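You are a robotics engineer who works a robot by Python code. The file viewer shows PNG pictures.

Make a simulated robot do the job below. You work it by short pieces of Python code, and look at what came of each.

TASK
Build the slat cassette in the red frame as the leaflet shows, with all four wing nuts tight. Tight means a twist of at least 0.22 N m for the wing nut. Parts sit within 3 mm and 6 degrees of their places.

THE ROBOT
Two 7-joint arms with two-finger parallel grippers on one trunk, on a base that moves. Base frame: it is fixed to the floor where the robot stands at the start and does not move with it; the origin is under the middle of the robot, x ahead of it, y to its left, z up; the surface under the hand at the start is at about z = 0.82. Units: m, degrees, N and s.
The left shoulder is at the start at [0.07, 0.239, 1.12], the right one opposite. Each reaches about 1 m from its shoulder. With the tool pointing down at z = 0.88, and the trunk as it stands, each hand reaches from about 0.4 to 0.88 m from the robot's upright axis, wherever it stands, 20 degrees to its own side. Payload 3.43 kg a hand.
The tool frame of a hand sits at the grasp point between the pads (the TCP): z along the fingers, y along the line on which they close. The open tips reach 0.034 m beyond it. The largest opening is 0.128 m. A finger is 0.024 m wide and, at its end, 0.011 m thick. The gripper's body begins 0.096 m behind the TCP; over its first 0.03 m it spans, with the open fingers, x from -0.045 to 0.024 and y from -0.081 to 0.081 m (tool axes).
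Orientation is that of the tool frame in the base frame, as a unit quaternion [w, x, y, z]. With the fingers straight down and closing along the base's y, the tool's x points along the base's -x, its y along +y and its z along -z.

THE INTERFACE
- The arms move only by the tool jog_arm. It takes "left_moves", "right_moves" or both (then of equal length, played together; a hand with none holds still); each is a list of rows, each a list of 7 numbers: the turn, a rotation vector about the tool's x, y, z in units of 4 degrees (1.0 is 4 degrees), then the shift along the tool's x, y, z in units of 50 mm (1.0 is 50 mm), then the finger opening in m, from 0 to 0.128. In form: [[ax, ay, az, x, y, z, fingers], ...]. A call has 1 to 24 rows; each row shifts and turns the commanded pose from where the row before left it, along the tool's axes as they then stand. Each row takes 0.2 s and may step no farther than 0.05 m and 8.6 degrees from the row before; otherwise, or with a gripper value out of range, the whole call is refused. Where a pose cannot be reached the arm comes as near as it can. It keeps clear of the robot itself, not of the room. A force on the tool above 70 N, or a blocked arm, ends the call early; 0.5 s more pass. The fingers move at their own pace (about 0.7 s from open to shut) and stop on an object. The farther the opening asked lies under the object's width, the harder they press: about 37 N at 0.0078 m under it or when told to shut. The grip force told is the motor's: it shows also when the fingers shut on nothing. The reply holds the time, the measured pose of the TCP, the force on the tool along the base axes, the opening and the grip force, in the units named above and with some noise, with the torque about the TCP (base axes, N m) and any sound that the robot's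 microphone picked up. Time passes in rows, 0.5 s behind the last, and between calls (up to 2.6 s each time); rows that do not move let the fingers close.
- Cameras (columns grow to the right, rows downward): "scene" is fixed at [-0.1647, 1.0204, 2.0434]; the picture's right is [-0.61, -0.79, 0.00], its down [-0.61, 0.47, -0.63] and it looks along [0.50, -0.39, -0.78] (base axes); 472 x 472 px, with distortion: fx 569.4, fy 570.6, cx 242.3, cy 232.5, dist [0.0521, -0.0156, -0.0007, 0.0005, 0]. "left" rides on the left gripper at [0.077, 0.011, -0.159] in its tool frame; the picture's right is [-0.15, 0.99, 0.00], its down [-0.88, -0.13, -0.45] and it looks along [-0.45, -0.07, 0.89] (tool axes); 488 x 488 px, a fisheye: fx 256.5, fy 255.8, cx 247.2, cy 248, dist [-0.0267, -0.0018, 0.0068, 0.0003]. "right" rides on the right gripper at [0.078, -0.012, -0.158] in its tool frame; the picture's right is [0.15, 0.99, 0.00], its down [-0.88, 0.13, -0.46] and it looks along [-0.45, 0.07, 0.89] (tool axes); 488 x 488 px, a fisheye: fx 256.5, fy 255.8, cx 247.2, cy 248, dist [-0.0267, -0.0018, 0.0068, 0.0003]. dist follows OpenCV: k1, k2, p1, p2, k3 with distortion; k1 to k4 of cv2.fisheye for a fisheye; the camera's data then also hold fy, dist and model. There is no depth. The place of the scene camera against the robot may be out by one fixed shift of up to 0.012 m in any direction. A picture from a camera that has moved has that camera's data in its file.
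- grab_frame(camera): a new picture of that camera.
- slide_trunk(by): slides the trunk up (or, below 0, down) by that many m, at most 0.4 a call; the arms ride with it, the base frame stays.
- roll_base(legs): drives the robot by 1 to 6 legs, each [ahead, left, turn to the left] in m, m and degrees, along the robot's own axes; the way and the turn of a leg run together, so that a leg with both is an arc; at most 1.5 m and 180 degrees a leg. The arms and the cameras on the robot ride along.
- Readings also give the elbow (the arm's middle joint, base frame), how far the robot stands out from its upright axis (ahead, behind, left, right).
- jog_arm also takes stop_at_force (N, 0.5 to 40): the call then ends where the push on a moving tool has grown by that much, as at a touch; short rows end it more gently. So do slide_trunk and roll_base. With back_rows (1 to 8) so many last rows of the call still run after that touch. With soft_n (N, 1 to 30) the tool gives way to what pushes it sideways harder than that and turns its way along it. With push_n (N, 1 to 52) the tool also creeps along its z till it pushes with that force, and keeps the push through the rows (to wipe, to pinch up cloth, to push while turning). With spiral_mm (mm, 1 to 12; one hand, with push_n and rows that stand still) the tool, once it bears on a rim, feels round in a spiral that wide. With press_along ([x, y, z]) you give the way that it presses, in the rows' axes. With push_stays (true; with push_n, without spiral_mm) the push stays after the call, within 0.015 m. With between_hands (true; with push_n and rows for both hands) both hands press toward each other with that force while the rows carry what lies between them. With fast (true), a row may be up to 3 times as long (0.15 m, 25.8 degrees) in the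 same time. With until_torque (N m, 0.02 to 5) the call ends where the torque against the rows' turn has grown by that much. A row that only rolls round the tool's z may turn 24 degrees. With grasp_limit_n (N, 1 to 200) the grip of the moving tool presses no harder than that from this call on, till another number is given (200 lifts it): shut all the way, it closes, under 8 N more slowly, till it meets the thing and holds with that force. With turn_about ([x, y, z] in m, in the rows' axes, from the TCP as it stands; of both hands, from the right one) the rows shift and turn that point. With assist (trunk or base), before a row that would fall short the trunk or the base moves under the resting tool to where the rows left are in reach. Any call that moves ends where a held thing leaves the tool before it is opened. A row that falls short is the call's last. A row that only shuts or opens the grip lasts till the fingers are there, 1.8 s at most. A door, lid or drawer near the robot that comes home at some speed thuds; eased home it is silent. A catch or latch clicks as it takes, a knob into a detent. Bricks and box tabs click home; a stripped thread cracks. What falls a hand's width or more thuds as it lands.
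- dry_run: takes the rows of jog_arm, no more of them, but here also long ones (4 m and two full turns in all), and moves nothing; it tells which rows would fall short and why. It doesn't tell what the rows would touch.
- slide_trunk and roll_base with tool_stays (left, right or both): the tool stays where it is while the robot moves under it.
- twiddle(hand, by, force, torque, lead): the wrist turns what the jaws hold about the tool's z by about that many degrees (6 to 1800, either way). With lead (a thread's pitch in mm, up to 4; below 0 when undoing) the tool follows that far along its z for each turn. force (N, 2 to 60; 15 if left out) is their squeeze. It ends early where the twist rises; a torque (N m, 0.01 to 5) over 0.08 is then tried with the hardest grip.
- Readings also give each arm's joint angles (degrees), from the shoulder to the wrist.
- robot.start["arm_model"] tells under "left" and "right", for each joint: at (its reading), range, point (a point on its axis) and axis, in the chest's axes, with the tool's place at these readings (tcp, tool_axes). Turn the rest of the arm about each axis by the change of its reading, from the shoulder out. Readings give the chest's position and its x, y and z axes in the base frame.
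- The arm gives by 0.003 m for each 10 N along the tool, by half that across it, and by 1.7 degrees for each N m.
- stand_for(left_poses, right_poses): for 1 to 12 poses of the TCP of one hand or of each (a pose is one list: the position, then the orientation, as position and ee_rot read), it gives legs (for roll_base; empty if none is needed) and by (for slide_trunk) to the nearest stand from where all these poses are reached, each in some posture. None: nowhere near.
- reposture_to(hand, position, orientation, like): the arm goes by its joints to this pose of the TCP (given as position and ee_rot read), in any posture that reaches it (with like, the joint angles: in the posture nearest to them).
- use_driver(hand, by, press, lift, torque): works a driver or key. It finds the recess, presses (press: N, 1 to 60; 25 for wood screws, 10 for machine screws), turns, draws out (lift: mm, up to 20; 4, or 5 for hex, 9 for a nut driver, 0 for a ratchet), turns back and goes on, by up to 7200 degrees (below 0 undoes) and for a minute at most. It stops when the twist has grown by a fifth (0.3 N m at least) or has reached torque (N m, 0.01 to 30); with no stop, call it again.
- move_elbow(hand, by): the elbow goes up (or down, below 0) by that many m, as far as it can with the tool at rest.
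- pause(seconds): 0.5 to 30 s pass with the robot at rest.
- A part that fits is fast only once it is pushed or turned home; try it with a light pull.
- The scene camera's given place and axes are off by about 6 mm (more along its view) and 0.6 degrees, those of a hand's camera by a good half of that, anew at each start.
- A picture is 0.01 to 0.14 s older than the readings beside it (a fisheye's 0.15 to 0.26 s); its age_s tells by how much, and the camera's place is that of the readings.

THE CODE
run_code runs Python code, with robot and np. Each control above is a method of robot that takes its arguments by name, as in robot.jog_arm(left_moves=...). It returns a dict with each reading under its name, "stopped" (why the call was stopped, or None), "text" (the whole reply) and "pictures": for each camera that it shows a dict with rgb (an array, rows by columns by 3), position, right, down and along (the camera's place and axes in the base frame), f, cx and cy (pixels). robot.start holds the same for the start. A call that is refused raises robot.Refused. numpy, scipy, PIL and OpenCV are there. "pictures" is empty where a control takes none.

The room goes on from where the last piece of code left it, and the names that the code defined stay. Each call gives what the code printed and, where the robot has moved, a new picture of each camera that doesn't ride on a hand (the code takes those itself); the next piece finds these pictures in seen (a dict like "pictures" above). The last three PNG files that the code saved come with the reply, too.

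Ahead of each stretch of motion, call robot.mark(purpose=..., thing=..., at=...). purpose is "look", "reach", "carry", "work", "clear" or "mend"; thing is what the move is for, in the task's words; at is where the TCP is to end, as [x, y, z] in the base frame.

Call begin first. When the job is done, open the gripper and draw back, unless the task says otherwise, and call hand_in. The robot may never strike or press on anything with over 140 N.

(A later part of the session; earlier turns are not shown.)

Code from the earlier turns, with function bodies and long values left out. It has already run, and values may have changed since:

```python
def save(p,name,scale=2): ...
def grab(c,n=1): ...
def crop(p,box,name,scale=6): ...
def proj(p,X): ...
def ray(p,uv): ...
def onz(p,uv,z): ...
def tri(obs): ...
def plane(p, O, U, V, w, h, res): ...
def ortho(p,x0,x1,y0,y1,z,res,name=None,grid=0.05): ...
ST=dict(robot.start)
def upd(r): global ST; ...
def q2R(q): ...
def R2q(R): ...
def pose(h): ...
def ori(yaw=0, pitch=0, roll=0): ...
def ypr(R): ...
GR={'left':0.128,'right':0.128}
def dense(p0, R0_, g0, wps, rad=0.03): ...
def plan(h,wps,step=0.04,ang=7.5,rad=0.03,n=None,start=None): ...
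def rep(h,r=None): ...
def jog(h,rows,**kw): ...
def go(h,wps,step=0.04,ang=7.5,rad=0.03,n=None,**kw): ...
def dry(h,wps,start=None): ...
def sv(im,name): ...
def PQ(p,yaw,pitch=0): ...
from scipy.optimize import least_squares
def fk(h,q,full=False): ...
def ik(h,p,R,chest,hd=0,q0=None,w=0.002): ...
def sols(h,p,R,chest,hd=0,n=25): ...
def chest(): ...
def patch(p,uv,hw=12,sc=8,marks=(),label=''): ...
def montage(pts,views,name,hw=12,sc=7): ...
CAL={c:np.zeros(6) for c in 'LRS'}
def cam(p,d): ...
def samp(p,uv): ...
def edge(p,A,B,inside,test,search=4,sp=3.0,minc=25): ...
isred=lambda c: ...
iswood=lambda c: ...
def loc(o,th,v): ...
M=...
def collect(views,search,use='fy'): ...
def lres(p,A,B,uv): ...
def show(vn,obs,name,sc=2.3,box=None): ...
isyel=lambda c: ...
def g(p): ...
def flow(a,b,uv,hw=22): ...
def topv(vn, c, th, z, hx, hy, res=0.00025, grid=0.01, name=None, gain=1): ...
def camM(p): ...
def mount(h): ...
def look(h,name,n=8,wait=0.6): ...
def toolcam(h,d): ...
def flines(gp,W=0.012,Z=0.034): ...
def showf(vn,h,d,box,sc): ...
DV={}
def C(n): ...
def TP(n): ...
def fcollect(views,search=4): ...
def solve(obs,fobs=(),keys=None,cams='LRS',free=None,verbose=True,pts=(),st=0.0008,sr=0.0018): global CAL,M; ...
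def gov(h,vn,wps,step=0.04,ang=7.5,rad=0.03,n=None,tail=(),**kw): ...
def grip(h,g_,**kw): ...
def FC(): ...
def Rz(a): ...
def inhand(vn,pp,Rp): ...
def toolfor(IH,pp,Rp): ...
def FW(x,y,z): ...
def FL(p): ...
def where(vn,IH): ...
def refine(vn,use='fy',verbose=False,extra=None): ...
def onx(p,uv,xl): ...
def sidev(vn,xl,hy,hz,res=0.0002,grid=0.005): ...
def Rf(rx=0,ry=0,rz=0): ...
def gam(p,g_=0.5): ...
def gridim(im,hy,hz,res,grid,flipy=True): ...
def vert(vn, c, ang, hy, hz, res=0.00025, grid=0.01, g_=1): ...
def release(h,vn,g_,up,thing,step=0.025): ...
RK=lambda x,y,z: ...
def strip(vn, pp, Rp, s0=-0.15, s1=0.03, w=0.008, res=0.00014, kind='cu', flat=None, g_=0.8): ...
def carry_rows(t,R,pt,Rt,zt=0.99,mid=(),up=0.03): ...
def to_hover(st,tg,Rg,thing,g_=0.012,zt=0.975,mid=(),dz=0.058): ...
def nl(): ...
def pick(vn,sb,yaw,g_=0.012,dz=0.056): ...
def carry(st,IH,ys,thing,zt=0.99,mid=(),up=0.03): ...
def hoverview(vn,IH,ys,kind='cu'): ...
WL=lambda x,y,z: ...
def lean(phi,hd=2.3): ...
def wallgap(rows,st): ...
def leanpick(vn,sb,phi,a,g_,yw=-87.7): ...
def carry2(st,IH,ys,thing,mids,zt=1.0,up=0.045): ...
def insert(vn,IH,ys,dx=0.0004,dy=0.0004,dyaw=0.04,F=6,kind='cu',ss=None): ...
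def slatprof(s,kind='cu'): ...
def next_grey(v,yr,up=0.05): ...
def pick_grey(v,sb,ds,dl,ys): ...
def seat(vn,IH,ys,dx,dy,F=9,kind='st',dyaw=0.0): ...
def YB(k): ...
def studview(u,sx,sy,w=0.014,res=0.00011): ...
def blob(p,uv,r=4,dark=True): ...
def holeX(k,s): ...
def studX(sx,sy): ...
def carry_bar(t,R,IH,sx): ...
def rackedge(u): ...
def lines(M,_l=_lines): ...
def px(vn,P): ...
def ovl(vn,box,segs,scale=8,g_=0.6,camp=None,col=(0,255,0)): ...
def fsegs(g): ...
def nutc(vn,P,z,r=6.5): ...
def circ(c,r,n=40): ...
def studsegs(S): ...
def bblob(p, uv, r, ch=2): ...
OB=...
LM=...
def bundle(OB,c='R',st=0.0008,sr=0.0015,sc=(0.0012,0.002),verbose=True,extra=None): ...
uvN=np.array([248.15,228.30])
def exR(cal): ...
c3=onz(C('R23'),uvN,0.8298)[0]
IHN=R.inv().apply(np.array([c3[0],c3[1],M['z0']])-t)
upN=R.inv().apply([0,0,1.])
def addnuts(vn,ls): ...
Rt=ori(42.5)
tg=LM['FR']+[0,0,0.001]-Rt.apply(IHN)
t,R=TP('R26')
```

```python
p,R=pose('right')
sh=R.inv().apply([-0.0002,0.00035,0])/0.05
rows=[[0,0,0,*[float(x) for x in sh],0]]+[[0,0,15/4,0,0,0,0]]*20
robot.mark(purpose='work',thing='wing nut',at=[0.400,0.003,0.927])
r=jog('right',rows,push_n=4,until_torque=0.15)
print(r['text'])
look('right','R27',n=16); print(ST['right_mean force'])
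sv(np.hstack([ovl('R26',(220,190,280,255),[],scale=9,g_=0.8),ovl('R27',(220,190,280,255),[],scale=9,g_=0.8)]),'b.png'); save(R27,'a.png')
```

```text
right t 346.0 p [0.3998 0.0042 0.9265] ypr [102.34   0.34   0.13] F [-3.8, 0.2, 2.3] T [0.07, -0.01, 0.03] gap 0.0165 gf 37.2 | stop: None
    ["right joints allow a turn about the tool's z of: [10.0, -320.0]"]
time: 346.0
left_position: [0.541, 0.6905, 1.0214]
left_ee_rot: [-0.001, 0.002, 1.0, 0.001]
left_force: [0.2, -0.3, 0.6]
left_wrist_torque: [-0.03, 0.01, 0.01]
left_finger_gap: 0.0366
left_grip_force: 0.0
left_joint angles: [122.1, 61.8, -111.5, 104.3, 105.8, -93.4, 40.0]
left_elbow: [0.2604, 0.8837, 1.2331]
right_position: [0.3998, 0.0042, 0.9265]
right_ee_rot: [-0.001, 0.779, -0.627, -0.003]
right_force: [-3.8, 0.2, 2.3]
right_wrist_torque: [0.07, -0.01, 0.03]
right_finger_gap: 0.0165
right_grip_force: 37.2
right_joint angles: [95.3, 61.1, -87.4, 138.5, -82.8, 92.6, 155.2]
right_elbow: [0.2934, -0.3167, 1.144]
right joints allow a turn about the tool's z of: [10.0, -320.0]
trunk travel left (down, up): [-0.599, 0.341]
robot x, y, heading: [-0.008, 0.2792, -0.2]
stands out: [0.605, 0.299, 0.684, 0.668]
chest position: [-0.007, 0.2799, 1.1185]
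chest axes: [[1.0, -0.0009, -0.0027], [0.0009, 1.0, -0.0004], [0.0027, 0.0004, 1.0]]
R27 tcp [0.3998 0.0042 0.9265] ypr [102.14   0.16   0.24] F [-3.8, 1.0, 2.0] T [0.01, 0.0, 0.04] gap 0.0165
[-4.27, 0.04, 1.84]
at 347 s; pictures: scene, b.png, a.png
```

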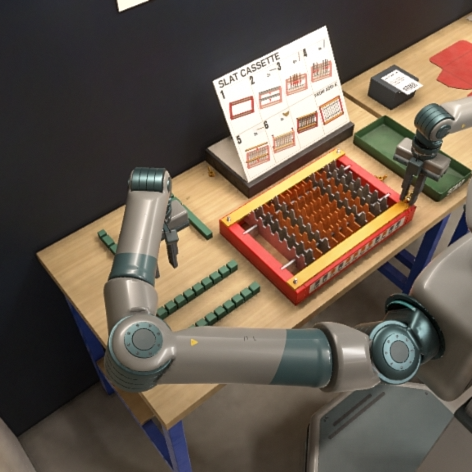

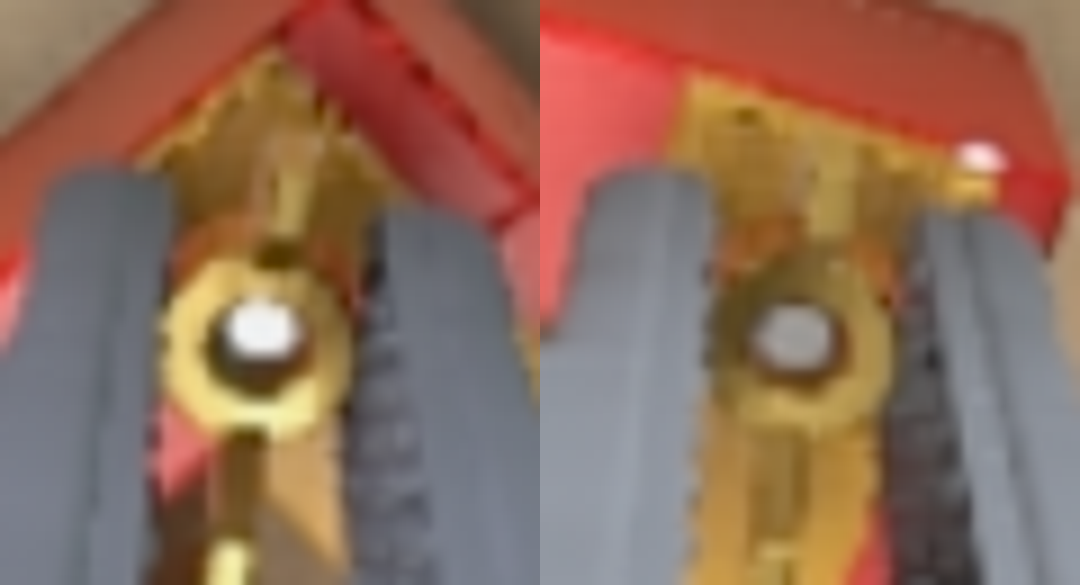

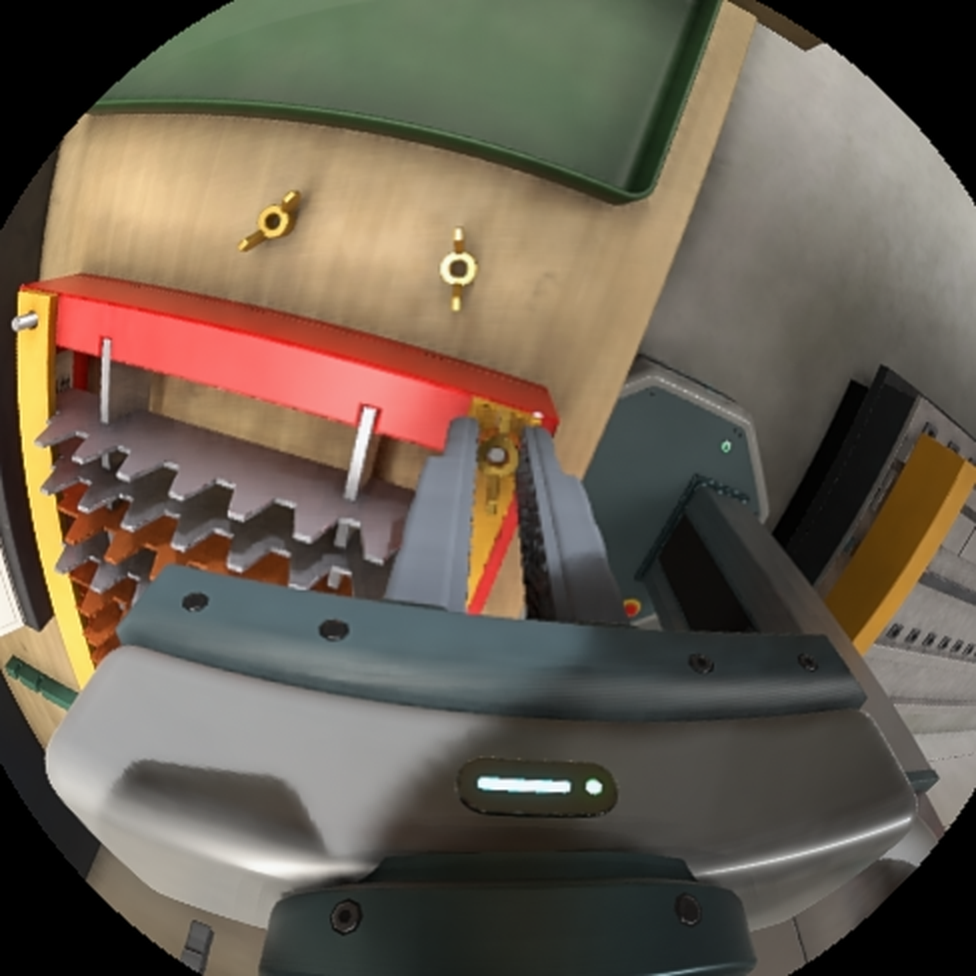

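```python
def roll(deg,g,per=22.5,dz=0.0):
    n=int(np.ceil(abs(deg)/per-1e-9)); return [[0,0,deg/n/4,0,0,dz/n/0.05,g] for _ in range(n)]
robot.mark(purpose='work',thing='wing nut',at=[0.400,0.003,0.9265])
p,R=pose('right'); sh=R.inv().apply([-0.0005,0,0.0005])/0.05
rows=[[0,0,0,0,0,0,0.05]]+roll(-180,0.05)
rows[1]=[0,0,-8/4,*[float(x) for x in sh],0.05]; rows=rows[:2]+roll(-172,0.05)
r=jog('right',rows)
look('right','R28',n=12); print(ST['right_joint angles'])
sv(np.hstack([ovl('R27',(210,185,290,270),[],scale=7,g_=0.8),ovl('R28',(210,185,290,270),[],scale=7,g_=0.8)]),'b.png')
```

```text
right t 349.4 p [0.401  0.0027 0.9245] ypr [-77.5    0.14  -0.18] F [0.5, -0.5, 0.6] T [-0.04, 0.01, 0.02] gap 0.05 gf 0.0 | stop: None
    ["right joints allow a turn about the tool's z of: [190.0, -140.0]"]
R28 tcp [0.4011 0.0027 0.9245] ypr [-77.63   0.01  -0.18] F [0.0, -0.9, -0.4] T [-0.01, 0.0, -0.01] gap 0.05
[90.0, 60.7, -81.4, 138.5, -83.6, 95.7, -24.3]
at 350 s; pictures: scene, b.png
```

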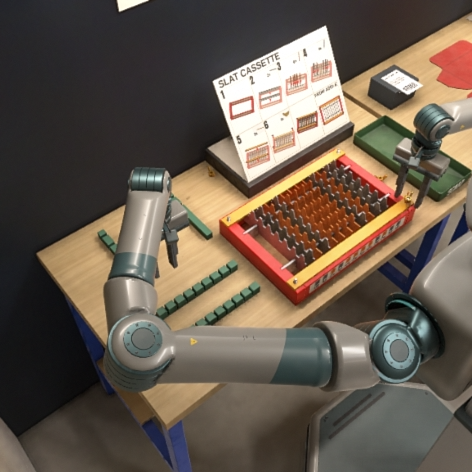

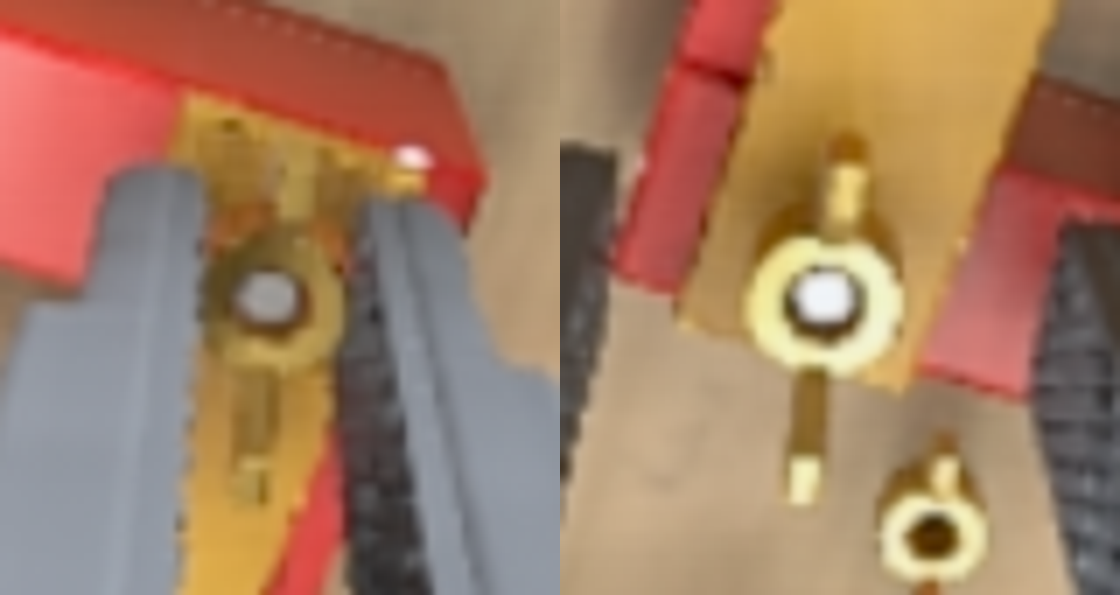

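```python
uv=bblob(R28,(247.6,227.3),5.0); print(uv)
OB.append(('R28','FR',uv,0.3)); DV['R28']=np.zeros(6); addnuts('R28',['N2','N3'])
uv=bblob(R27,(247.8,227),5.0); print(uv); OB.append(('R27','FR',uv,0.4)); DV['R27']=np.zeros(6); addnuts('R27',['N2','N3'])
bundle(OB,extra=exR,verbose=True)
for vn in('R26','R27','R28'):
    t,R=TP(vn); print(vn,t,ypr(R),'stud in tool',np.round(R.inv().apply(LM['FR']-t)*1e3,1),'reading',globals()[vn]['tcp'])
```

```text
[247.39566711 226.86596273]
R28 N2 [2.1 1.4 0. ]
R28 N3 [nan nan nan]
[247.94903316 226.96276851]
R27 N2 [-0.4 -1.   0. ]
R27 N3 [-0.5 -1.   0. ]
Traceback (most recent call last):
  File "code125", line 4, in <module>
    bundle(OB,extra=exR,verbose=True)
    ~~~~~~^^^^^^^^^^^^^^^^^^^^^^^^^^^
  File "code119", line 31, in bundle
    x0=np.concatenate([CAL0[c],np.zeros(6*len(vs))]+[LM[l] for l in ls]); s=least_squares(f,x0,x_scale=1e-3)
                                                                            ~~~~~~~~~~~~~^^^^^^^^^^^^^^^^^^^
ValueError: Residuals are not finite in the initial point.
at 350 s; pictures: none, as the robot has not moved
```

```python
OB=[o for o in OB if np.all(np.isfinite(o[2]))]
bundle(OB,extra=exR,verbose=True)
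for vn in('R26','R27','R28'):
    t,R=TP(vn); print(vn,t,ypr(R),'stud in tool',np.round(R.inv().apply(LM['FR']-t)*1e3,1),'reading',globals()[vn]['tcp'])
save(R28,'a.png')
```

```text
cal [-0.53 -0.24  1.57 -0.86  0.27 -1.03]
{'FR': [400.7, 3.1, 896.8], 'N1': [384.4, -58.9, 830.0], 'N2': [442.3, -56.4, 829.9], 'N3': [542.8, -54.2, 829.8], 'RR': [662.1, 13.7, 896.4]}
{'R20': [-0.4, -0.5, 0.2, 0.6, -0.6, -0.2], 'R21': [-0.6, 0.2, -0.2, -0.3, -0.3, 0.1], 'R22': [-0.4, -1.3, -0.2, 0.3, 0.2, -0.2], 'R23': [-0.8, 0.0, 0.5, 0.3, -0.6, -0.0], 'R24': [0.3, 1.0, 0.2, -0.8, 0.4, 0.1], 'R25': [0.2, 0.2, 0.2, -0.2, 0.3, -0.0], 'R26': [-0.5, -0.4, -0.1, 0.4, -0.5, 0.1], 'R27': [-0.4, 0.3, 0.1, -0.3, -0.4, -0.5], 'R28': [-1.6, 0.2, -0.0, -0.3, -1.2, -0.0]}
[]
R26 [0.39982735 0.00277159 0.92915948] [42.02  0.05  0.46] stud in tool [-0.8 -0.6 32.3] reading [0.4009 0.0028 0.9288]
R27 [0.40031021 0.00256334 0.92520926] [102.17   0.12   0.21] stud in tool [-0.4 -0.6 28.4] reading [0.3998 0.0042 0.9265]
R28 [0.40194249 0.00364457 0.92480433] [-77.64  -0.02  -0.23] stud in tool [-0.3 -1.2 28. ] reading [0.4011 0.0027 0.9245]
at 350 s; pictures: a.png
```

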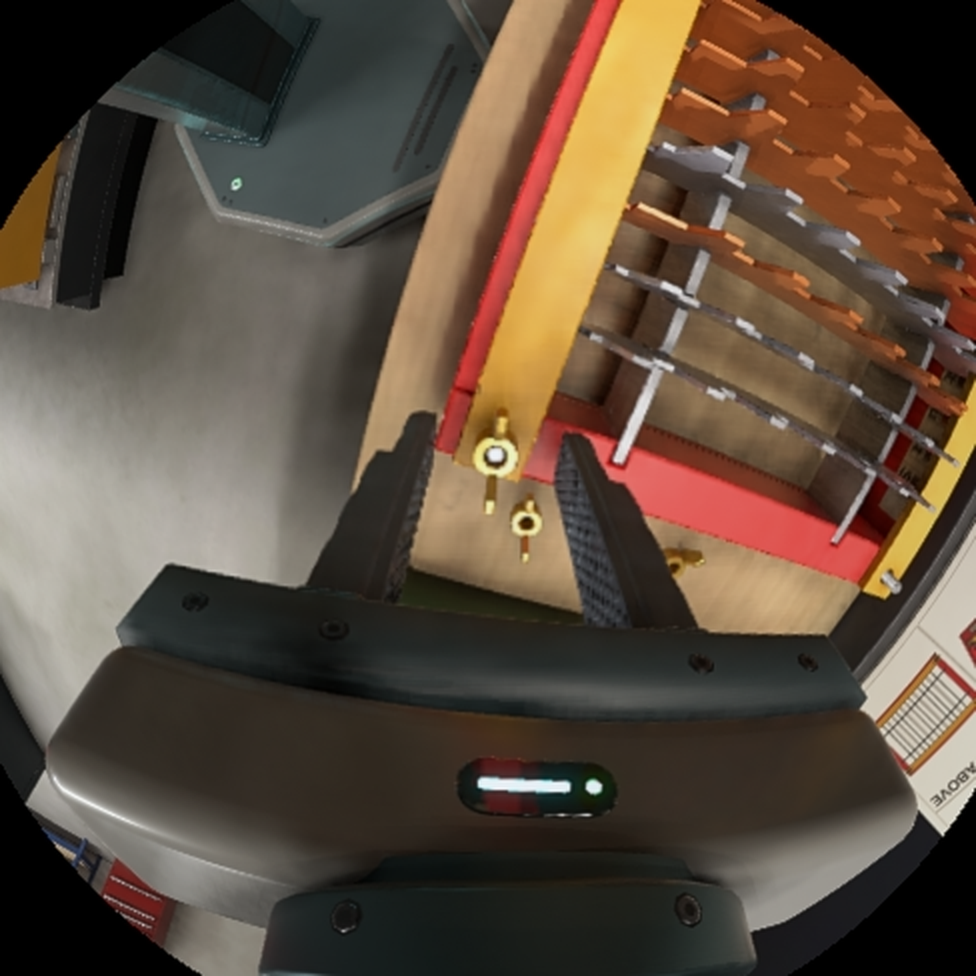

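```python
r=jog('right',[[0,0,0,0,-0.0006/0.05,0,0.024],[0,0,0,0,0,0,0]])
r=jog('right',roll(180,0),push_n=2,until_torque=0.12)
look('right','R29',n=12); print(ST['right_mean force'])
uv=bblob(R29,(247.8,227.5),5.0); print(uv); OB.append(('R29','FR',uv,0.4)); DV['R29']=DV['R27'].copy(); addnuts('R29',['N2','N3']); bundle(OB,extra=exR,verbose=False)
for vn in('R27','R29'):
    t,R=TP(vn); print(vn,t,ypr(R),'stud in tool',np.round(R.inv().apply(LM['FR']-t)*1e3,1),'reading',globals()[vn]['tcp'])
sv(np.hstack([ovl('R27',(210,185,290,270),[],scale=7,g_=0.8),ovl('R29',(210,185,290,270),[],scale=7,g_=0.8)]),'b.png')
```

```text
right t 350.8 p [0.4003 0.0029 0.9257] ypr [-77.66  -0.23   0.11] F [0.0, 0.3, -0.2] T [-0.02, -0.05, 0.06] gap 0.0167 gf 36.8 | stop: None
    ["right joints allow a turn about the tool's z of: [190.0, -140.0]"]
right t 353.6 p [0.4014 0.0055 0.9258] ypr [102.18   0.16  -0.02] F [-1.4, 2.0, 0.8] T [0.0, -0.01, 0.08] gap 0.0167 gf 37.4 | stop: None
    ["right joints allow a turn about the tool's z of: [10.0, -320.0]"]
R29 tcp [0.4014 0.0055 0.9258] ypr [102.2    0.22  -0.04] F [-1.1, 3.2, 1.1] T [0.02, 0.0, -0.03] gap 0.0167
[-1.02, 2.18, 1.26]
[247.95804153 227.05110629]
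R29 N2 [-0.1 -0.   0. ]
R29 N3 [0.3 0.2 0. ]
R27 [0.40023779 0.00248664 0.92531892] [102.17   0.12   0.21] stud in tool [-0.4 -0.6 28.4] reading [0.3998 0.0042 0.9265]
R29 [0.39990965 0.00251173 0.92486666] [102.22   0.18  -0.05] stud in tool [-0.3 -0.8 28. ] reading [0.4014 0.0055 0.9258]
at 354 s; pictures: scene, b.png
```

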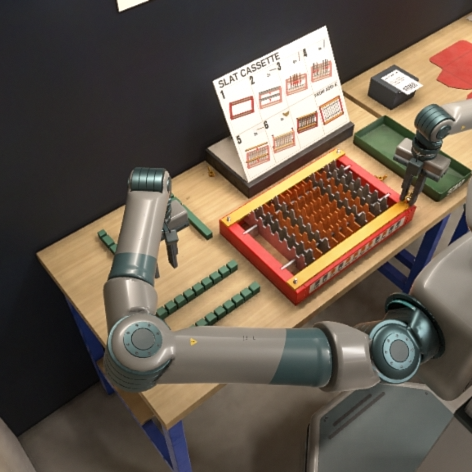

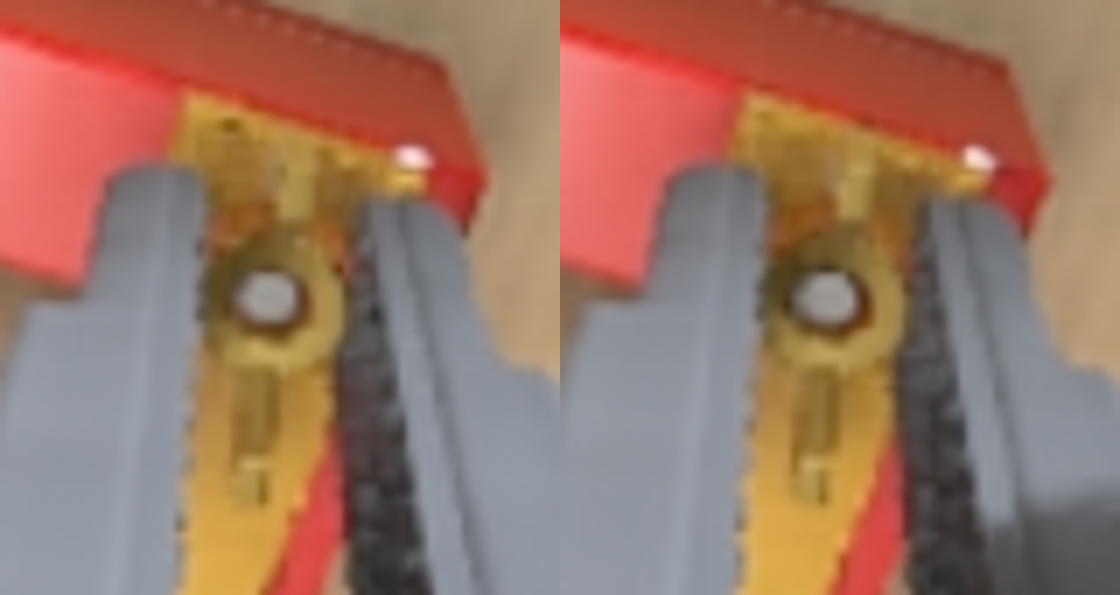

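```python
cnt={'R':30}
def nr():
    cnt['R']+=1; return 'R%d'%(cnt['R']-1)
def track(stud='FR',ls=('N2','N3'),like=None,wait=0,uv0=(247.8,227.5)):
    vn=nr(); look('right',vn,n=8,wait=wait); p=globals()[vn]
    uv=bblob(p,uv0,5.0); OB.append((vn,stud,uv,0.4)); DV[vn]=DV[like].copy() if like else np.zeros(6)
    for l in ls:
        d=np.linalg.norm(C(vn)['position']-LM[l]); c,u2=nutc(vn,LM[l],LM[l][2],r=1.65/d)
        if np.all(np.isfinite(u2)) and np.linalg.norm(c-LM[l])<0.004: OB.append((vn,l,u2,0.4))
    o=[x for x in OB if x[0]==vn]
    def f(x):
        c=cam(cam(p,CAL['R']),x); return np.concatenate([(proj(c,LM[l])[0]-u)/s for _,l,u,s in o]+[x/np.repeat([0.001,0.0015],3)])
    DV[vn]=least_squares(f,np.zeros(6),x_scale=1e-3).x
    t,R=TP(vn); print('   ',vn,np.round(t,4),'stud px',np.round(uv,2),'in tool',np.round(R.inv().apply(LM[stud]-t)*1e3,1),len(o)); return vn
def cycle(h,dz=0.000625,tq=0.12,back=180,fw=180):
    jog(h,[[0,0,0,0,0,0,0.05]]+roll(-back,0.05)+[[0,0,0,0,0,0,0]])
    try: r=jog(h,roll(fw,0,dz=dz),until_torque=tq)
    except robot.Refused as e:
        print('refused',e); r=jog(h,roll(fw,0),push_n=1.5,until_torque=tq)
    return r
for i in range(3):
    r=cycle('right'); vn=track(like='R29')
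    if r['stopped']: break
sv(np.hstack([ovl('R29',(210,185,290,270),[],scale=7,g_=0.8),ovl(vn,(210,185,290,270),[],scale=7,g_=0.8)]),'b.png')
```

```text
right t 357.2 p [0.4016 0.005  0.9261] ypr [-77.66  -0.25  -0.05] F [1.0, -0.4, 2.4] T [0.0, -0.04, -0.06] gap 0.0167 gf 37.0 | stop: None
    ["right joints allow a turn about the tool's z of: [190.0, -150.0]"]
right t 359.4 p [0.4014 0.0051 0.9255] ypr [102.34   0.05  -0.25] F [2.3, -0.5, 2.4] T [0.03, -0.04, 0.01] gap 0.0167 gf 37.2 | stop: None
    ["right joints allow a turn about the tool's z of: [10.0, -320.0]"]
R30 tcp [0.4014 0.0051 0.9255] ypr [102.3    0.07  -0.16] F [2.3, -0.5, 2.4] T [0.03, -0.04, 0.01] gap 0.0167
    R30 [0.4004 0.0028 0.9235] stud px [248.46 228.22] in tool [-0.2 -0.1 26.6] 3
right t 362.6 p [0.3995 0.0039 0.9247] ypr [-77.66   0.05  -0.25] F [-1.2, 0.2, 0.7] T [0.02, 0.03, 0.03] gap 0.0167 gf 36.9 | stop: None
    ["right joints allow a turn about the tool's z of: [190.0, -140.0]"]
right t 364.8 p [0.4001 0.0035 0.9238] ypr [102.18   0.14  -0.18] F [1.1, -1.0, 1.5] T [0.05, -0.03, 0.03] gap 0.0167 gf 36.7 | stop: None
    ["right joints allow a turn about the tool's z of: [10.0, -320.0]"]
R31 tcp [0.4001 0.0035 0.9238] ypr [102.32   0.08  -0.09] F [1.1, -1.0, 1.5] T [0.05, -0.03, 0.03] gap 0.0167
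    R31 [0.4005 0.0026 0.9227] stud px [248.27 228.8 ] in tool [-0.4 -0.2 25.8] 3
right t 368.0 p [0.4008 0.0037 0.9215] ypr [-77.66  -0.     0.  ] F [1.8, -0.1, 0.2] T [0.02, 0.0, 0.0] gap 0.0167 gf 36.8 | stop: None
    ["right joints allow a turn about the tool's z of: [190.0, -140.0]"]
right t 370.2 p [0.4    0.0025 0.9209] ypr [102.18  -0.09  -0.07] F [0.0, 1.9, 0.4] T [0.03, -0.04, 0.03] gap 0.0167 gf 36.5 | stop: None
    ["right joints allow a turn about the tool's z of: [10.0, -320.0]"]
R32 tcp [0.4    0.0025 0.9209] ypr [102.21  -0.05   0.1 ] F [0.0, 1.9, 0.4] T [0.03, -0.04, 0.03] gap 0.0167
    R32 [0.4006 0.0031 0.9216] stud px [248.52 228.88] in tool [-0.  -0.1 24.8] 3
at 370 s; pictures: scene, b.png
```

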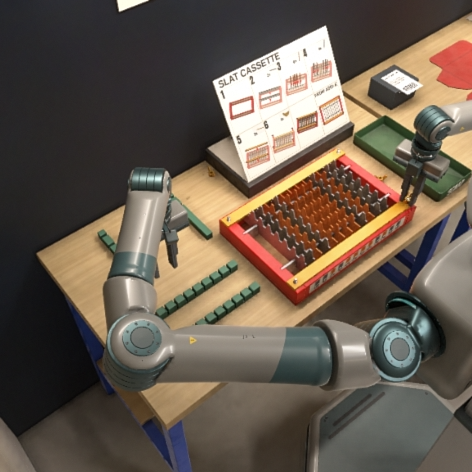

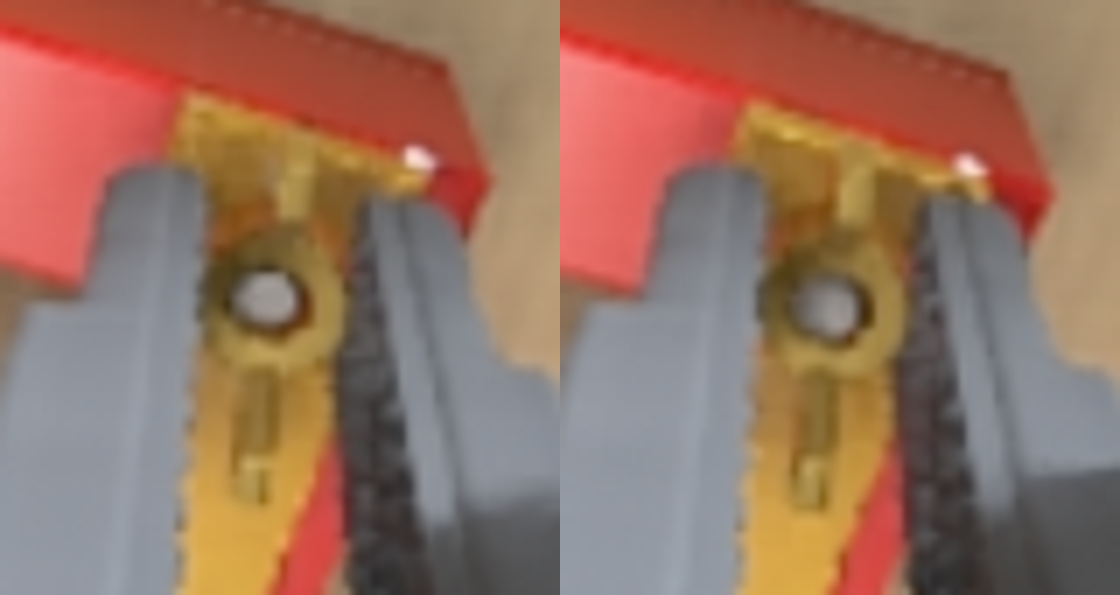

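```python
def cycle(h,dz=0.0005,tq=0.12,back=180,fw=180,per=22.5,lim=None):
    kw={} if lim is None else dict(grasp_limit_n=lim)
    jog(h,[[0,0,0,0,0,0,0.05]]+roll(-back,0.05)+[[0,0,0,0,0,0,0]],**kw)
    return jog(h,roll(fw,0,per=per,dz=dz),until_torque=tq)
for i in range(3):
    r=cycle('right',dz=0.0004,per=15,lim=22 if i==0 else None); vn=track(like='R29')
    if r['stopped']: print(r['text']); break
sv(np.hstack([ovl('R32',(210,185,290,270),[],scale=7,g_=0.8),ovl(vn,(210,185,290,270),[],scale=7,g_=0.8)]),'b.png')
```

```text
right t 374.2 p [0.401  0.0038 0.921 ] ypr [-77.66  -0.18  -0.14] F [1.8, 0.0, -0.7] T [-0.05, 0.03, 0.01] gap 0.0172 gf 21.5 | stop: None
    ["right joints allow a turn about the tool's z of: [190.0, -140.0]"]
right t 377.2 p [0.4009 0.0035 0.9216] ypr [102.34   0.48  -0.05] F [-1.9, 2.4, -0.8] T [0.0, 0.0, 0.02] gap 0.0172 gf 21.6 | stop: None
    ["right joints allow a turn about the tool's z of: [10.0, -320.0]"]
R33 tcp [0.4009 0.0035 0.9216] ypr [102.15   0.5   -0.1 ] F [-1.9, 2.4, -0.8] T [0.0, 0.0, 0.02] gap 0.0172
    R33 [0.4005 0.0026 0.9205] stud px [248.56 229.4 ] in tool [-0.2 -0.2 23.7] 3
right t 381.3 p [0.3995 0.0039 0.9226] ypr [-77.66  -0.11  -0.23] F [-1.0, 0.3, -0.2] T [0.08, -0.02, -0.03] gap 0.0172 gf 20.6 | stop: None
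    ["right joints allow a turn about the tool's z of: [190.0, -140.0]"]
right t 384.3 p [0.4007 0.0036 0.9206] ypr [102.18   0.07  -0.09] F [1.5, -1.1, 0.7] T [0.01, 0.0, 0.01] gap 0.0172 gf 20.5 | stop: None
    ["right joints allow a turn about the tool's z of: [10.0, -320.0]"]
R34 tcp [0.4007 0.0036 0.9206] ypr [102.15  -0.07  -0.09] F [1.5, -1.1, 0.7] T [0.01, 0.0, 0.01] gap 0.0172
    R34 [0.4003 0.0025 0.9211] stud px [248.24 229.58] in tool [-0.5 -0.4 24.2] 3
right t 388.5 p [0.4008 0.0033 0.9211] ypr [-77.66  -0.25  -0.05] F [1.3, -0.1, 0.0] T [0.03, -0.03, -0.02] gap 0.0172 gf 21.0 | stop: None
    ["right joints allow a turn about the tool's z of: [190.0, -140.0]"]
right t 390.5 p [0.4003 0.0035 0.9211] ypr [-164.37    0.2    -0.26] F [1.3, 0.2, 0.2] T [-0.01, -0.05, -0.11] gap 0.0168 gf 21.1 | stop: stopped in row 8 (right hand): the torque grew by the amount asked; the commanded pose is now the measured one
    ["right joints allow a turn about the tool's z of: [110.0, -230.0]", 'stopped in row 8 (right hand): the torque grew by the amount asked; the commanded pose is now the measured one']
R35 tcp [0.4003 0.0035 0.9211] ypr [-164.34   -0.13   -0.1 ] F [1.3, 0.2, 0.2] T [-0.01, -0.05, -0.11] gap 0.0168
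    R35 [0.4015 0.0026 0.9215] stud px [248.   229.19] in tool [-0.8 -0.6 24.6] 1
time: 390.5
left_position: [0.5423, 0.6909, 1.0225]
left_ee_rot: [-0.001, 0.002, 1.0, 0.001]
left_force: [-0.6, -0.2, 0.3]
left_wrist_torque: [0.02, 0.0, 0.01]
left_finger_gap: 0.0366
left_grip_force: 0.1
left_joint angles: [121.9, 62.0, -111.9, 104.7, 105.5, -92.8, 40.2]
left_elbow: [0.2602, 0.8841, 1.2319]
right_position: [0.4003, 0.0035, 0.9211]
right_ee_rot: [-0.002, 0.991, 0.136, -0.002]
right_force: [1.3, 0.2, 0.2]
right_wrist_torque: [-0.01, -0.05, -0.11]
right_finger_gap: 0.0168
right_grip_force: 21.1
right_joint angles: [83.0, 60.4, -74.1, 139.0, -84.9, 98.8, 62.9]
right_elbow: [0.2984, -0.3176, 1.1029]
right joints allow a turn about the tool's z of: [110.0, -230.0]
trunk travel left (down, up): [-0.604, 0.336]
robot x, y, heading: [-0.008, 0.2792, -0.2]
stands out: [0.606, 0.299, 0.685, 0.67]
chest position: [-0.0055, 0.2804, 1.1231]
chest axes: [[1.0, -0.001, -0.0035], [0.001, 1.0, -0.0003], [0.0035, 0.0003, 1.0]]
stopped in row 8 (right hand): the torque grew by the amount asked; the commanded pose is now the measured one
at 390 s; pictures: scene, b.png
```

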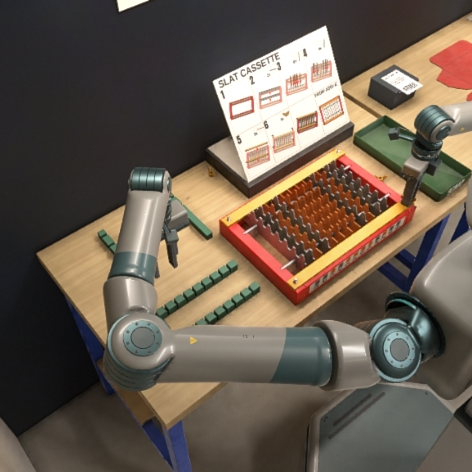

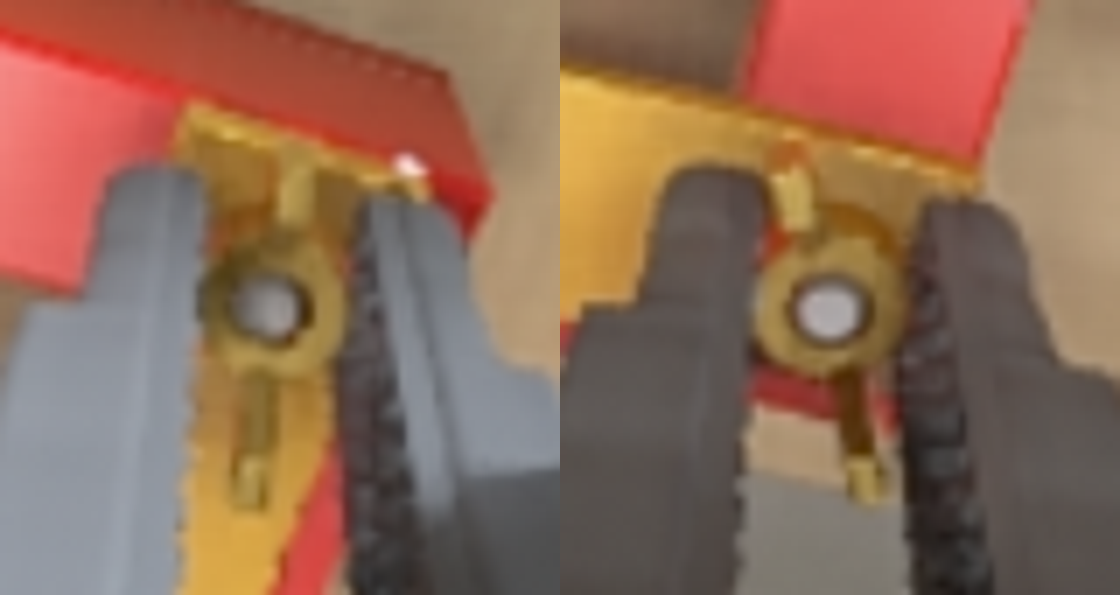

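```python
def tq(h,n=4):
    T=[];F=[]
    for _ in range(n):
        upd(robot.pause(seconds=0.5)); T.append(ST[h+'_wrist_torque']); F.append(ST[h+'_mean force'])
    print('  torque',np.round(np.mean(T,0),3),[x[2] for x in T],'F',np.round(np.mean(F,0),1),'yaw',ypr(pose(h)[1])[0],'gap',ST[h+'_finger_gap']); return np.mean(T,0)[2]
T0=tq('right',3)
r=jog('right',roll(48,0,per=2),until_torque=round(float(0.24-T0),2))
T1=tq('right',2)
vn=nr(); look('right',vn,wait=0)
sv(np.hstack([ovl('R35',(210,185,290,270),[],scale=7,g_=0.8),ovl(vn,(210,185,290,270),[],scale=7,g_=0.8)]),'b.png')
```

```text
torque [-0.01  -0.027 -0.047] [-0.06, -0.04, -0.04] F [ 1.  -0.1  0.1] yaw -163.56 gap 0.0168
right t 396.0 p [0.4005 0.0035 0.921 ] ypr [175.3    0.24  -0.33] F [-1.2, 1.5, 0.4] T [0.05, 0.01, -0.03] gap 0.017 gf 21.1 | stop: stopped in row 12 (right hand): the torque grew by the amount asked; the commanded pose is now the measured one
    ["right joints allow a turn about the tool's z of: [90.0, -250.0]", 'stopped in row 12 (right hand): the torque grew by the amount asked; the commanded pose is now the measured one']
  torque [ 0.    -0.01  -0.005] [-0.08, 0.07] F [-1.2  2.1 -0.2] yaw 175.53 gap 0.0169
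R36 tcp [0.4006 0.0035 0.921 ] ypr [175.54   0.28  -0.27] F [-1.1, 2.2, 0.3] T [-0.09, 0.05, 0.07] gap 0.0169
at 397 s; pictures: scene, b.png
```

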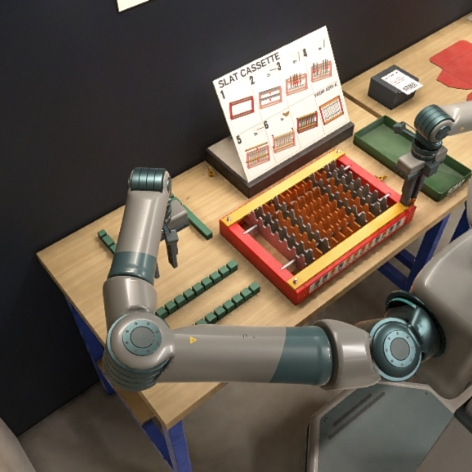

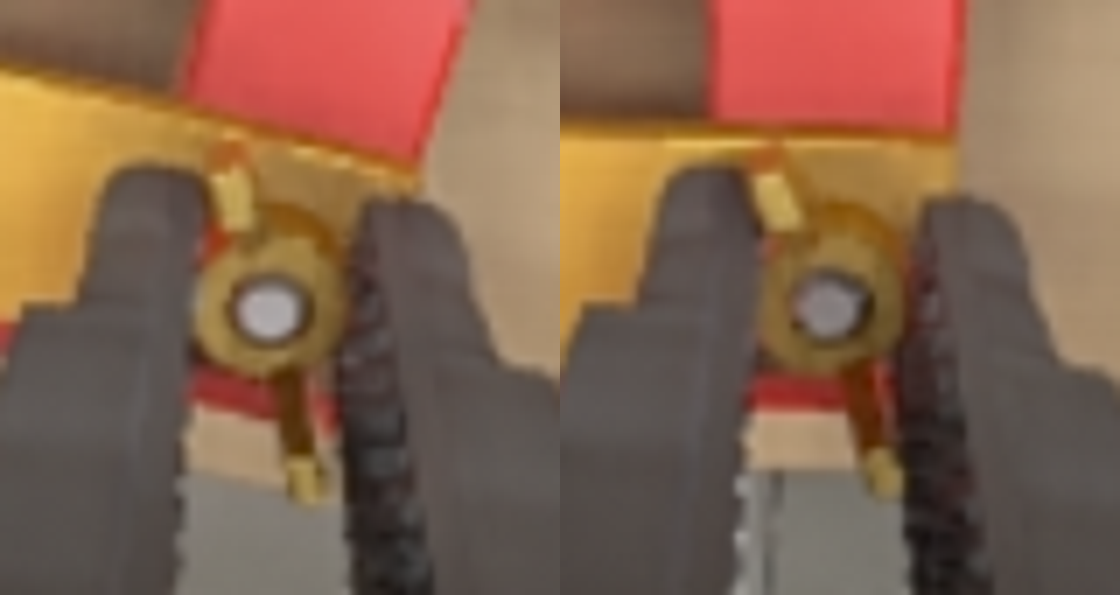

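```python
r=jog('right',roll(24,0,per=1.5),until_torque=0.34)
T1=tq('right',1)
vn2=nr(); look('right',vn2,wait=0)
sv(np.hstack([ovl(vn,(210,185,290,270),[],scale=7,g_=0.8),ovl(vn2,(210,185,290,270),[],scale=7,g_=0.8)]),'b.png'); print(r['text'].split('\n')[-3:])
```

```text
right t 399.1 p [0.4006 0.0036 0.921 ] ypr [169.67   0.25  -0.21] F [1.3, 1.3, 1.4] T [-0.03, -0.07, 0.15] gap 0.0171 gf 22.0 | stop: stopped in row 5 (right hand): the torque grew by the amount asked; the commanded pose is now the measured one
    ["right joints allow a turn about the tool's z of: [80.0, -260.0]", 'stopped in row 5 (right hand): the torque grew by the amount asked; the commanded pose is now the measured one']
  torque [-0.04 -0.07  0.1 ] [0.1] F [ 2.  -0.4  0.1] yaw 169.9 gap 0.0171
R37 tcp [0.4006 0.0036 0.921 ] ypr [169.77   0.1   -0.08] F [1.8, -0.9, 0.4] T [-0.04, -0.07, 0.1] gap 0.0171
['chest position: [-0.0051, 0.2809, 1.1263]', 'chest axes: [[1.0, -0.0009, -0.0036], [0.0009, 1.0, -0.0002], [0.0036, 0.0002, 1.0]]', 'stopped in row 5 (right hand): the torque grew by the amount asked; the commanded pose is now the measured one']
at 400 s; pictures: scene, b.png
```

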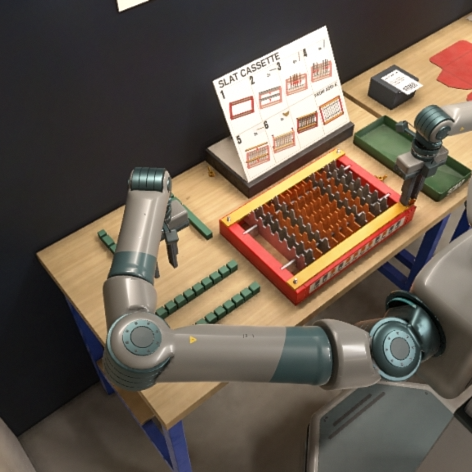

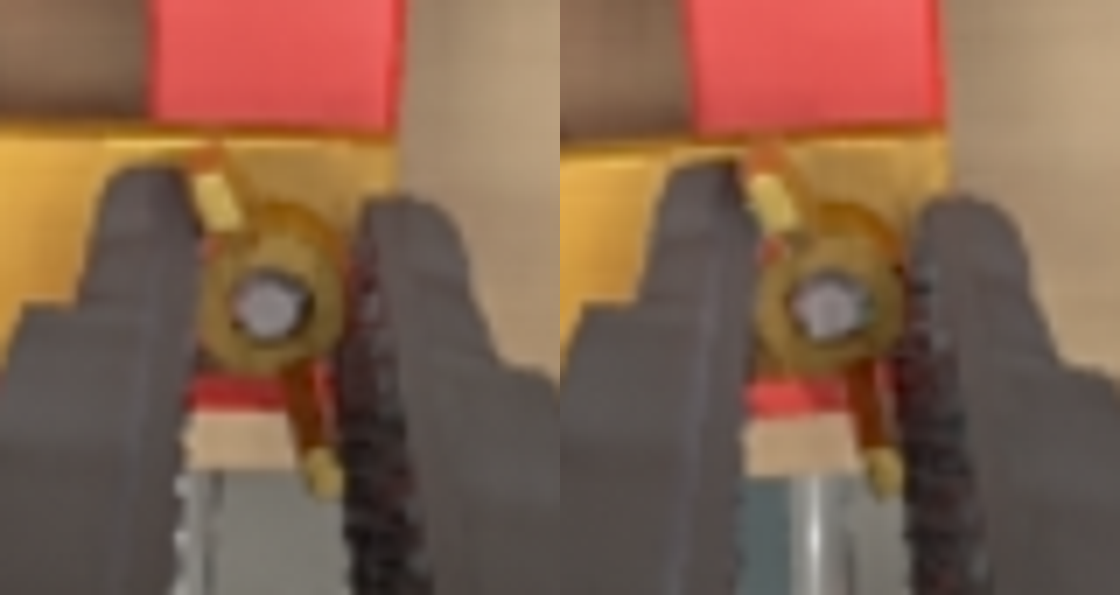

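```python
r=jog('right',roll(1.5,0,per=0.75))
T1=tq('right',4)
```

```text
right t 400.4 p [0.4006 0.0036 0.921 ] ypr [169.1    0.02  -0.23] F [2.1, 0.1, -0.2] T [0.02, -0.08, 0.47] gap 0.0171 gf 21.6 | stop: None
    ["right joints allow a turn about the tool's z of: [80.0, -260.0]"]
  torque [-0.008 -0.1    0.295] [0.41, 0.27, 0.28, 0.22] F [ 2.1 -0.3  0.1] yaw 168.64 gap 0.0171
at 402 s; pictures: scene
```

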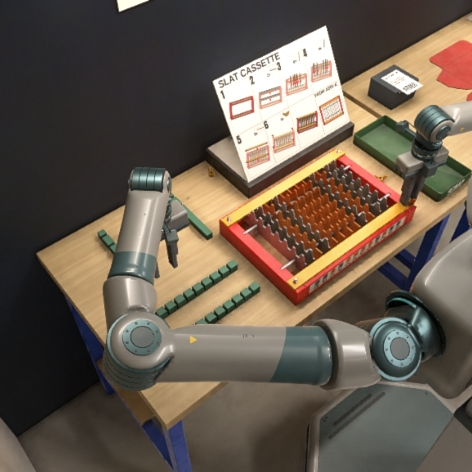

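```python
def nutview(vn,l,res=0.00016,z=0.839): 
    c=LM[l]; return topv(vn,(0,0),0,z,(c[0]-0.028,c[0]+0.028),(c[1]-0.028,c[1]+0.028),res=res)
sv(np.vstack([np.hstack([nutview(vn,'N2') for vn in('R29','R28','R25')]),np.hstack([nutview(vn,'N3') for vn in('R29','R23','R25')])]),'a.png'); print(LM)
```

```text
Traceback (most recent call last):
  File "code133", line 3, in <module>
    sv(np.vstack([np.hstack([nutview(vn,'N2') for vn in('R29','R28','R25')]),np.hstack([nutview(vn,'N3') for vn in('R29','R23','R25')])]),'a.png'); print(LM)
       ~~~~~~~~~^^^^^^^^^^^^^^^^^^^^^^^^^^^^^^^^^^^^^^^^^^^^^^^^^^^^^^^^^^^^^^^^^^^^^^^^^^^^^^^^^^^^^^^^^^^^^^^^^^^^^^^^^^^^^^^^^^^^^^^^^
ValueError: all the input array dimensions except for the concatenation axis must match exactly, but along dimension 1, the array at index 0 has size 1050 and the array at index 1 has size 1047
at 402 s; pictures: none, as the robot has not moved
```

```python
def nutview(vn,l,res=0.00016,z=0.839): 
    c=LM[l]; return topv(vn,(0,0),0,z,(c[0]-0.028,c[0]+0.028),(c[1]-0.028,c[1]+0.028),res=res)[:345,:345]
sv(np.vstack([np.hstack([nutview(vn,'N2') for vn in('R29','R28','R25')]),np.hstack([nutview(vn,'N3') for vn in('R29','R23','R25')])]),'a.png'); print(LM)
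```

```text
{'FR': array([0.4006258 , 0.00306967, 0.89689152]), 'RR': array([0.66208318, 0.01373173, 0.89637727]), 'FL': array([0.38242635, 0.42248941, 0.89641371]), 'RL': array([0.64493344, 0.43323272, 0.89641371]), 'N1': array([ 0.38436193, -0.05896568,  0.82997528]), 'N2': array([ 0.44232121, -0.05644072,  0.82986096]), 'N3': array([ 0.54285211, -0.05419561,  0.82971824])}
at 402 s; pictures: a.png
```

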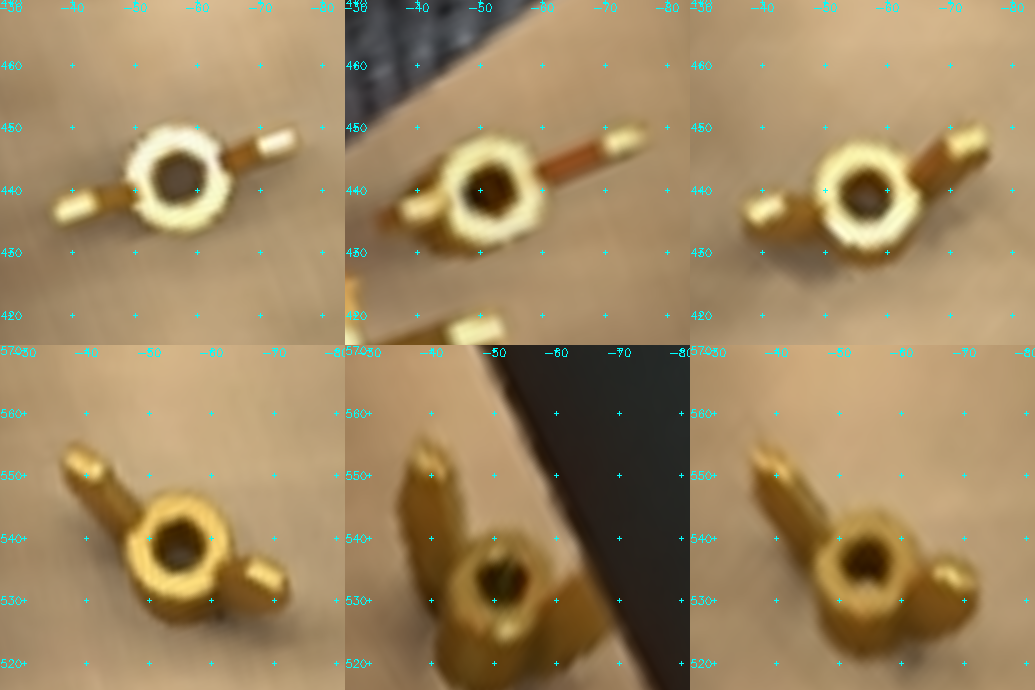

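```python
p,R=pose('right'); t=np.array([LM['FR'][0],LM['FR'][1],0.921])
robot.mark(purpose='clear',thing='wing nut',at=[0.4006,0.0031,0.95])
GR['right']=0.036
a=t+[0,0,0.026]
rows=[[0,0,0,0,0,0,0.036]]+plan('right',[(a,R,0.036)],step=0.015,start=(t,R))
n2=LM['N2']
rows2=plan('right',[(t+[0,0,0.04],ori(-180),0.036),([n2[0],n2[1],0.961],ori(-120),0.036),([n2[0],n2[1],0.885],ori(-71.6),0.036),([n2[0],n2[1],0.868],ori(-71.6),0.036)],step=0.02,ang=8.2,rad=0.025,start=(a,R))
print(len(rows),len(rows2)); print(robot.dry_run(right_moves=(rows+rows2)[:24])['text'])
jog('right',rows)
robot.mark(purpose='reach',thing='wing nut',at=[round(float(n2[0]),4),round(float(n2[1]),4),0.868])
r=jog('right',rows2)
vn=nr(); look('right',vn,n=16); DV[vn]=np.zeros(6); save(globals()[vn],'a.png'); print(ST['right_joint angles'])
```

```text
3 17
every row is in reach
right t 403.8 p [0.4006 0.0031 0.9468] ypr [168.18   0.13  -0.1 ] F [-0.4, 0.5, 0.1] T [-0.03, -0.01, -0.01] gap 0.0362 gf 0.0 | stop: None
    ["right joints allow a turn about the tool's z of: [80.0, -260.0]"]
right t 407.6 p [ 0.4408 -0.0566  0.8681] ypr [-72.02  -0.03  -0.16] F [0.1, 0.4, -0.1] T [0.01, -0.01, 0.01] gap 0.0362 gf 0.1 | stop: None
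    ["right joints allow a turn about the tool's z of: [210.0, -120.0]"]
R38 tcp [ 0.4406 -0.0565  0.868 ] ypr [-72.1    0.03  -0.25] F [0.1, 0.3, 0.0] T [-0.01, 0.0, 0.02] gap 0.0362
[72.3, 66.0, -70.6, 130.1, -93.4, 97.1, -45.3]
at 408 s; pictures: scene, a.png
```

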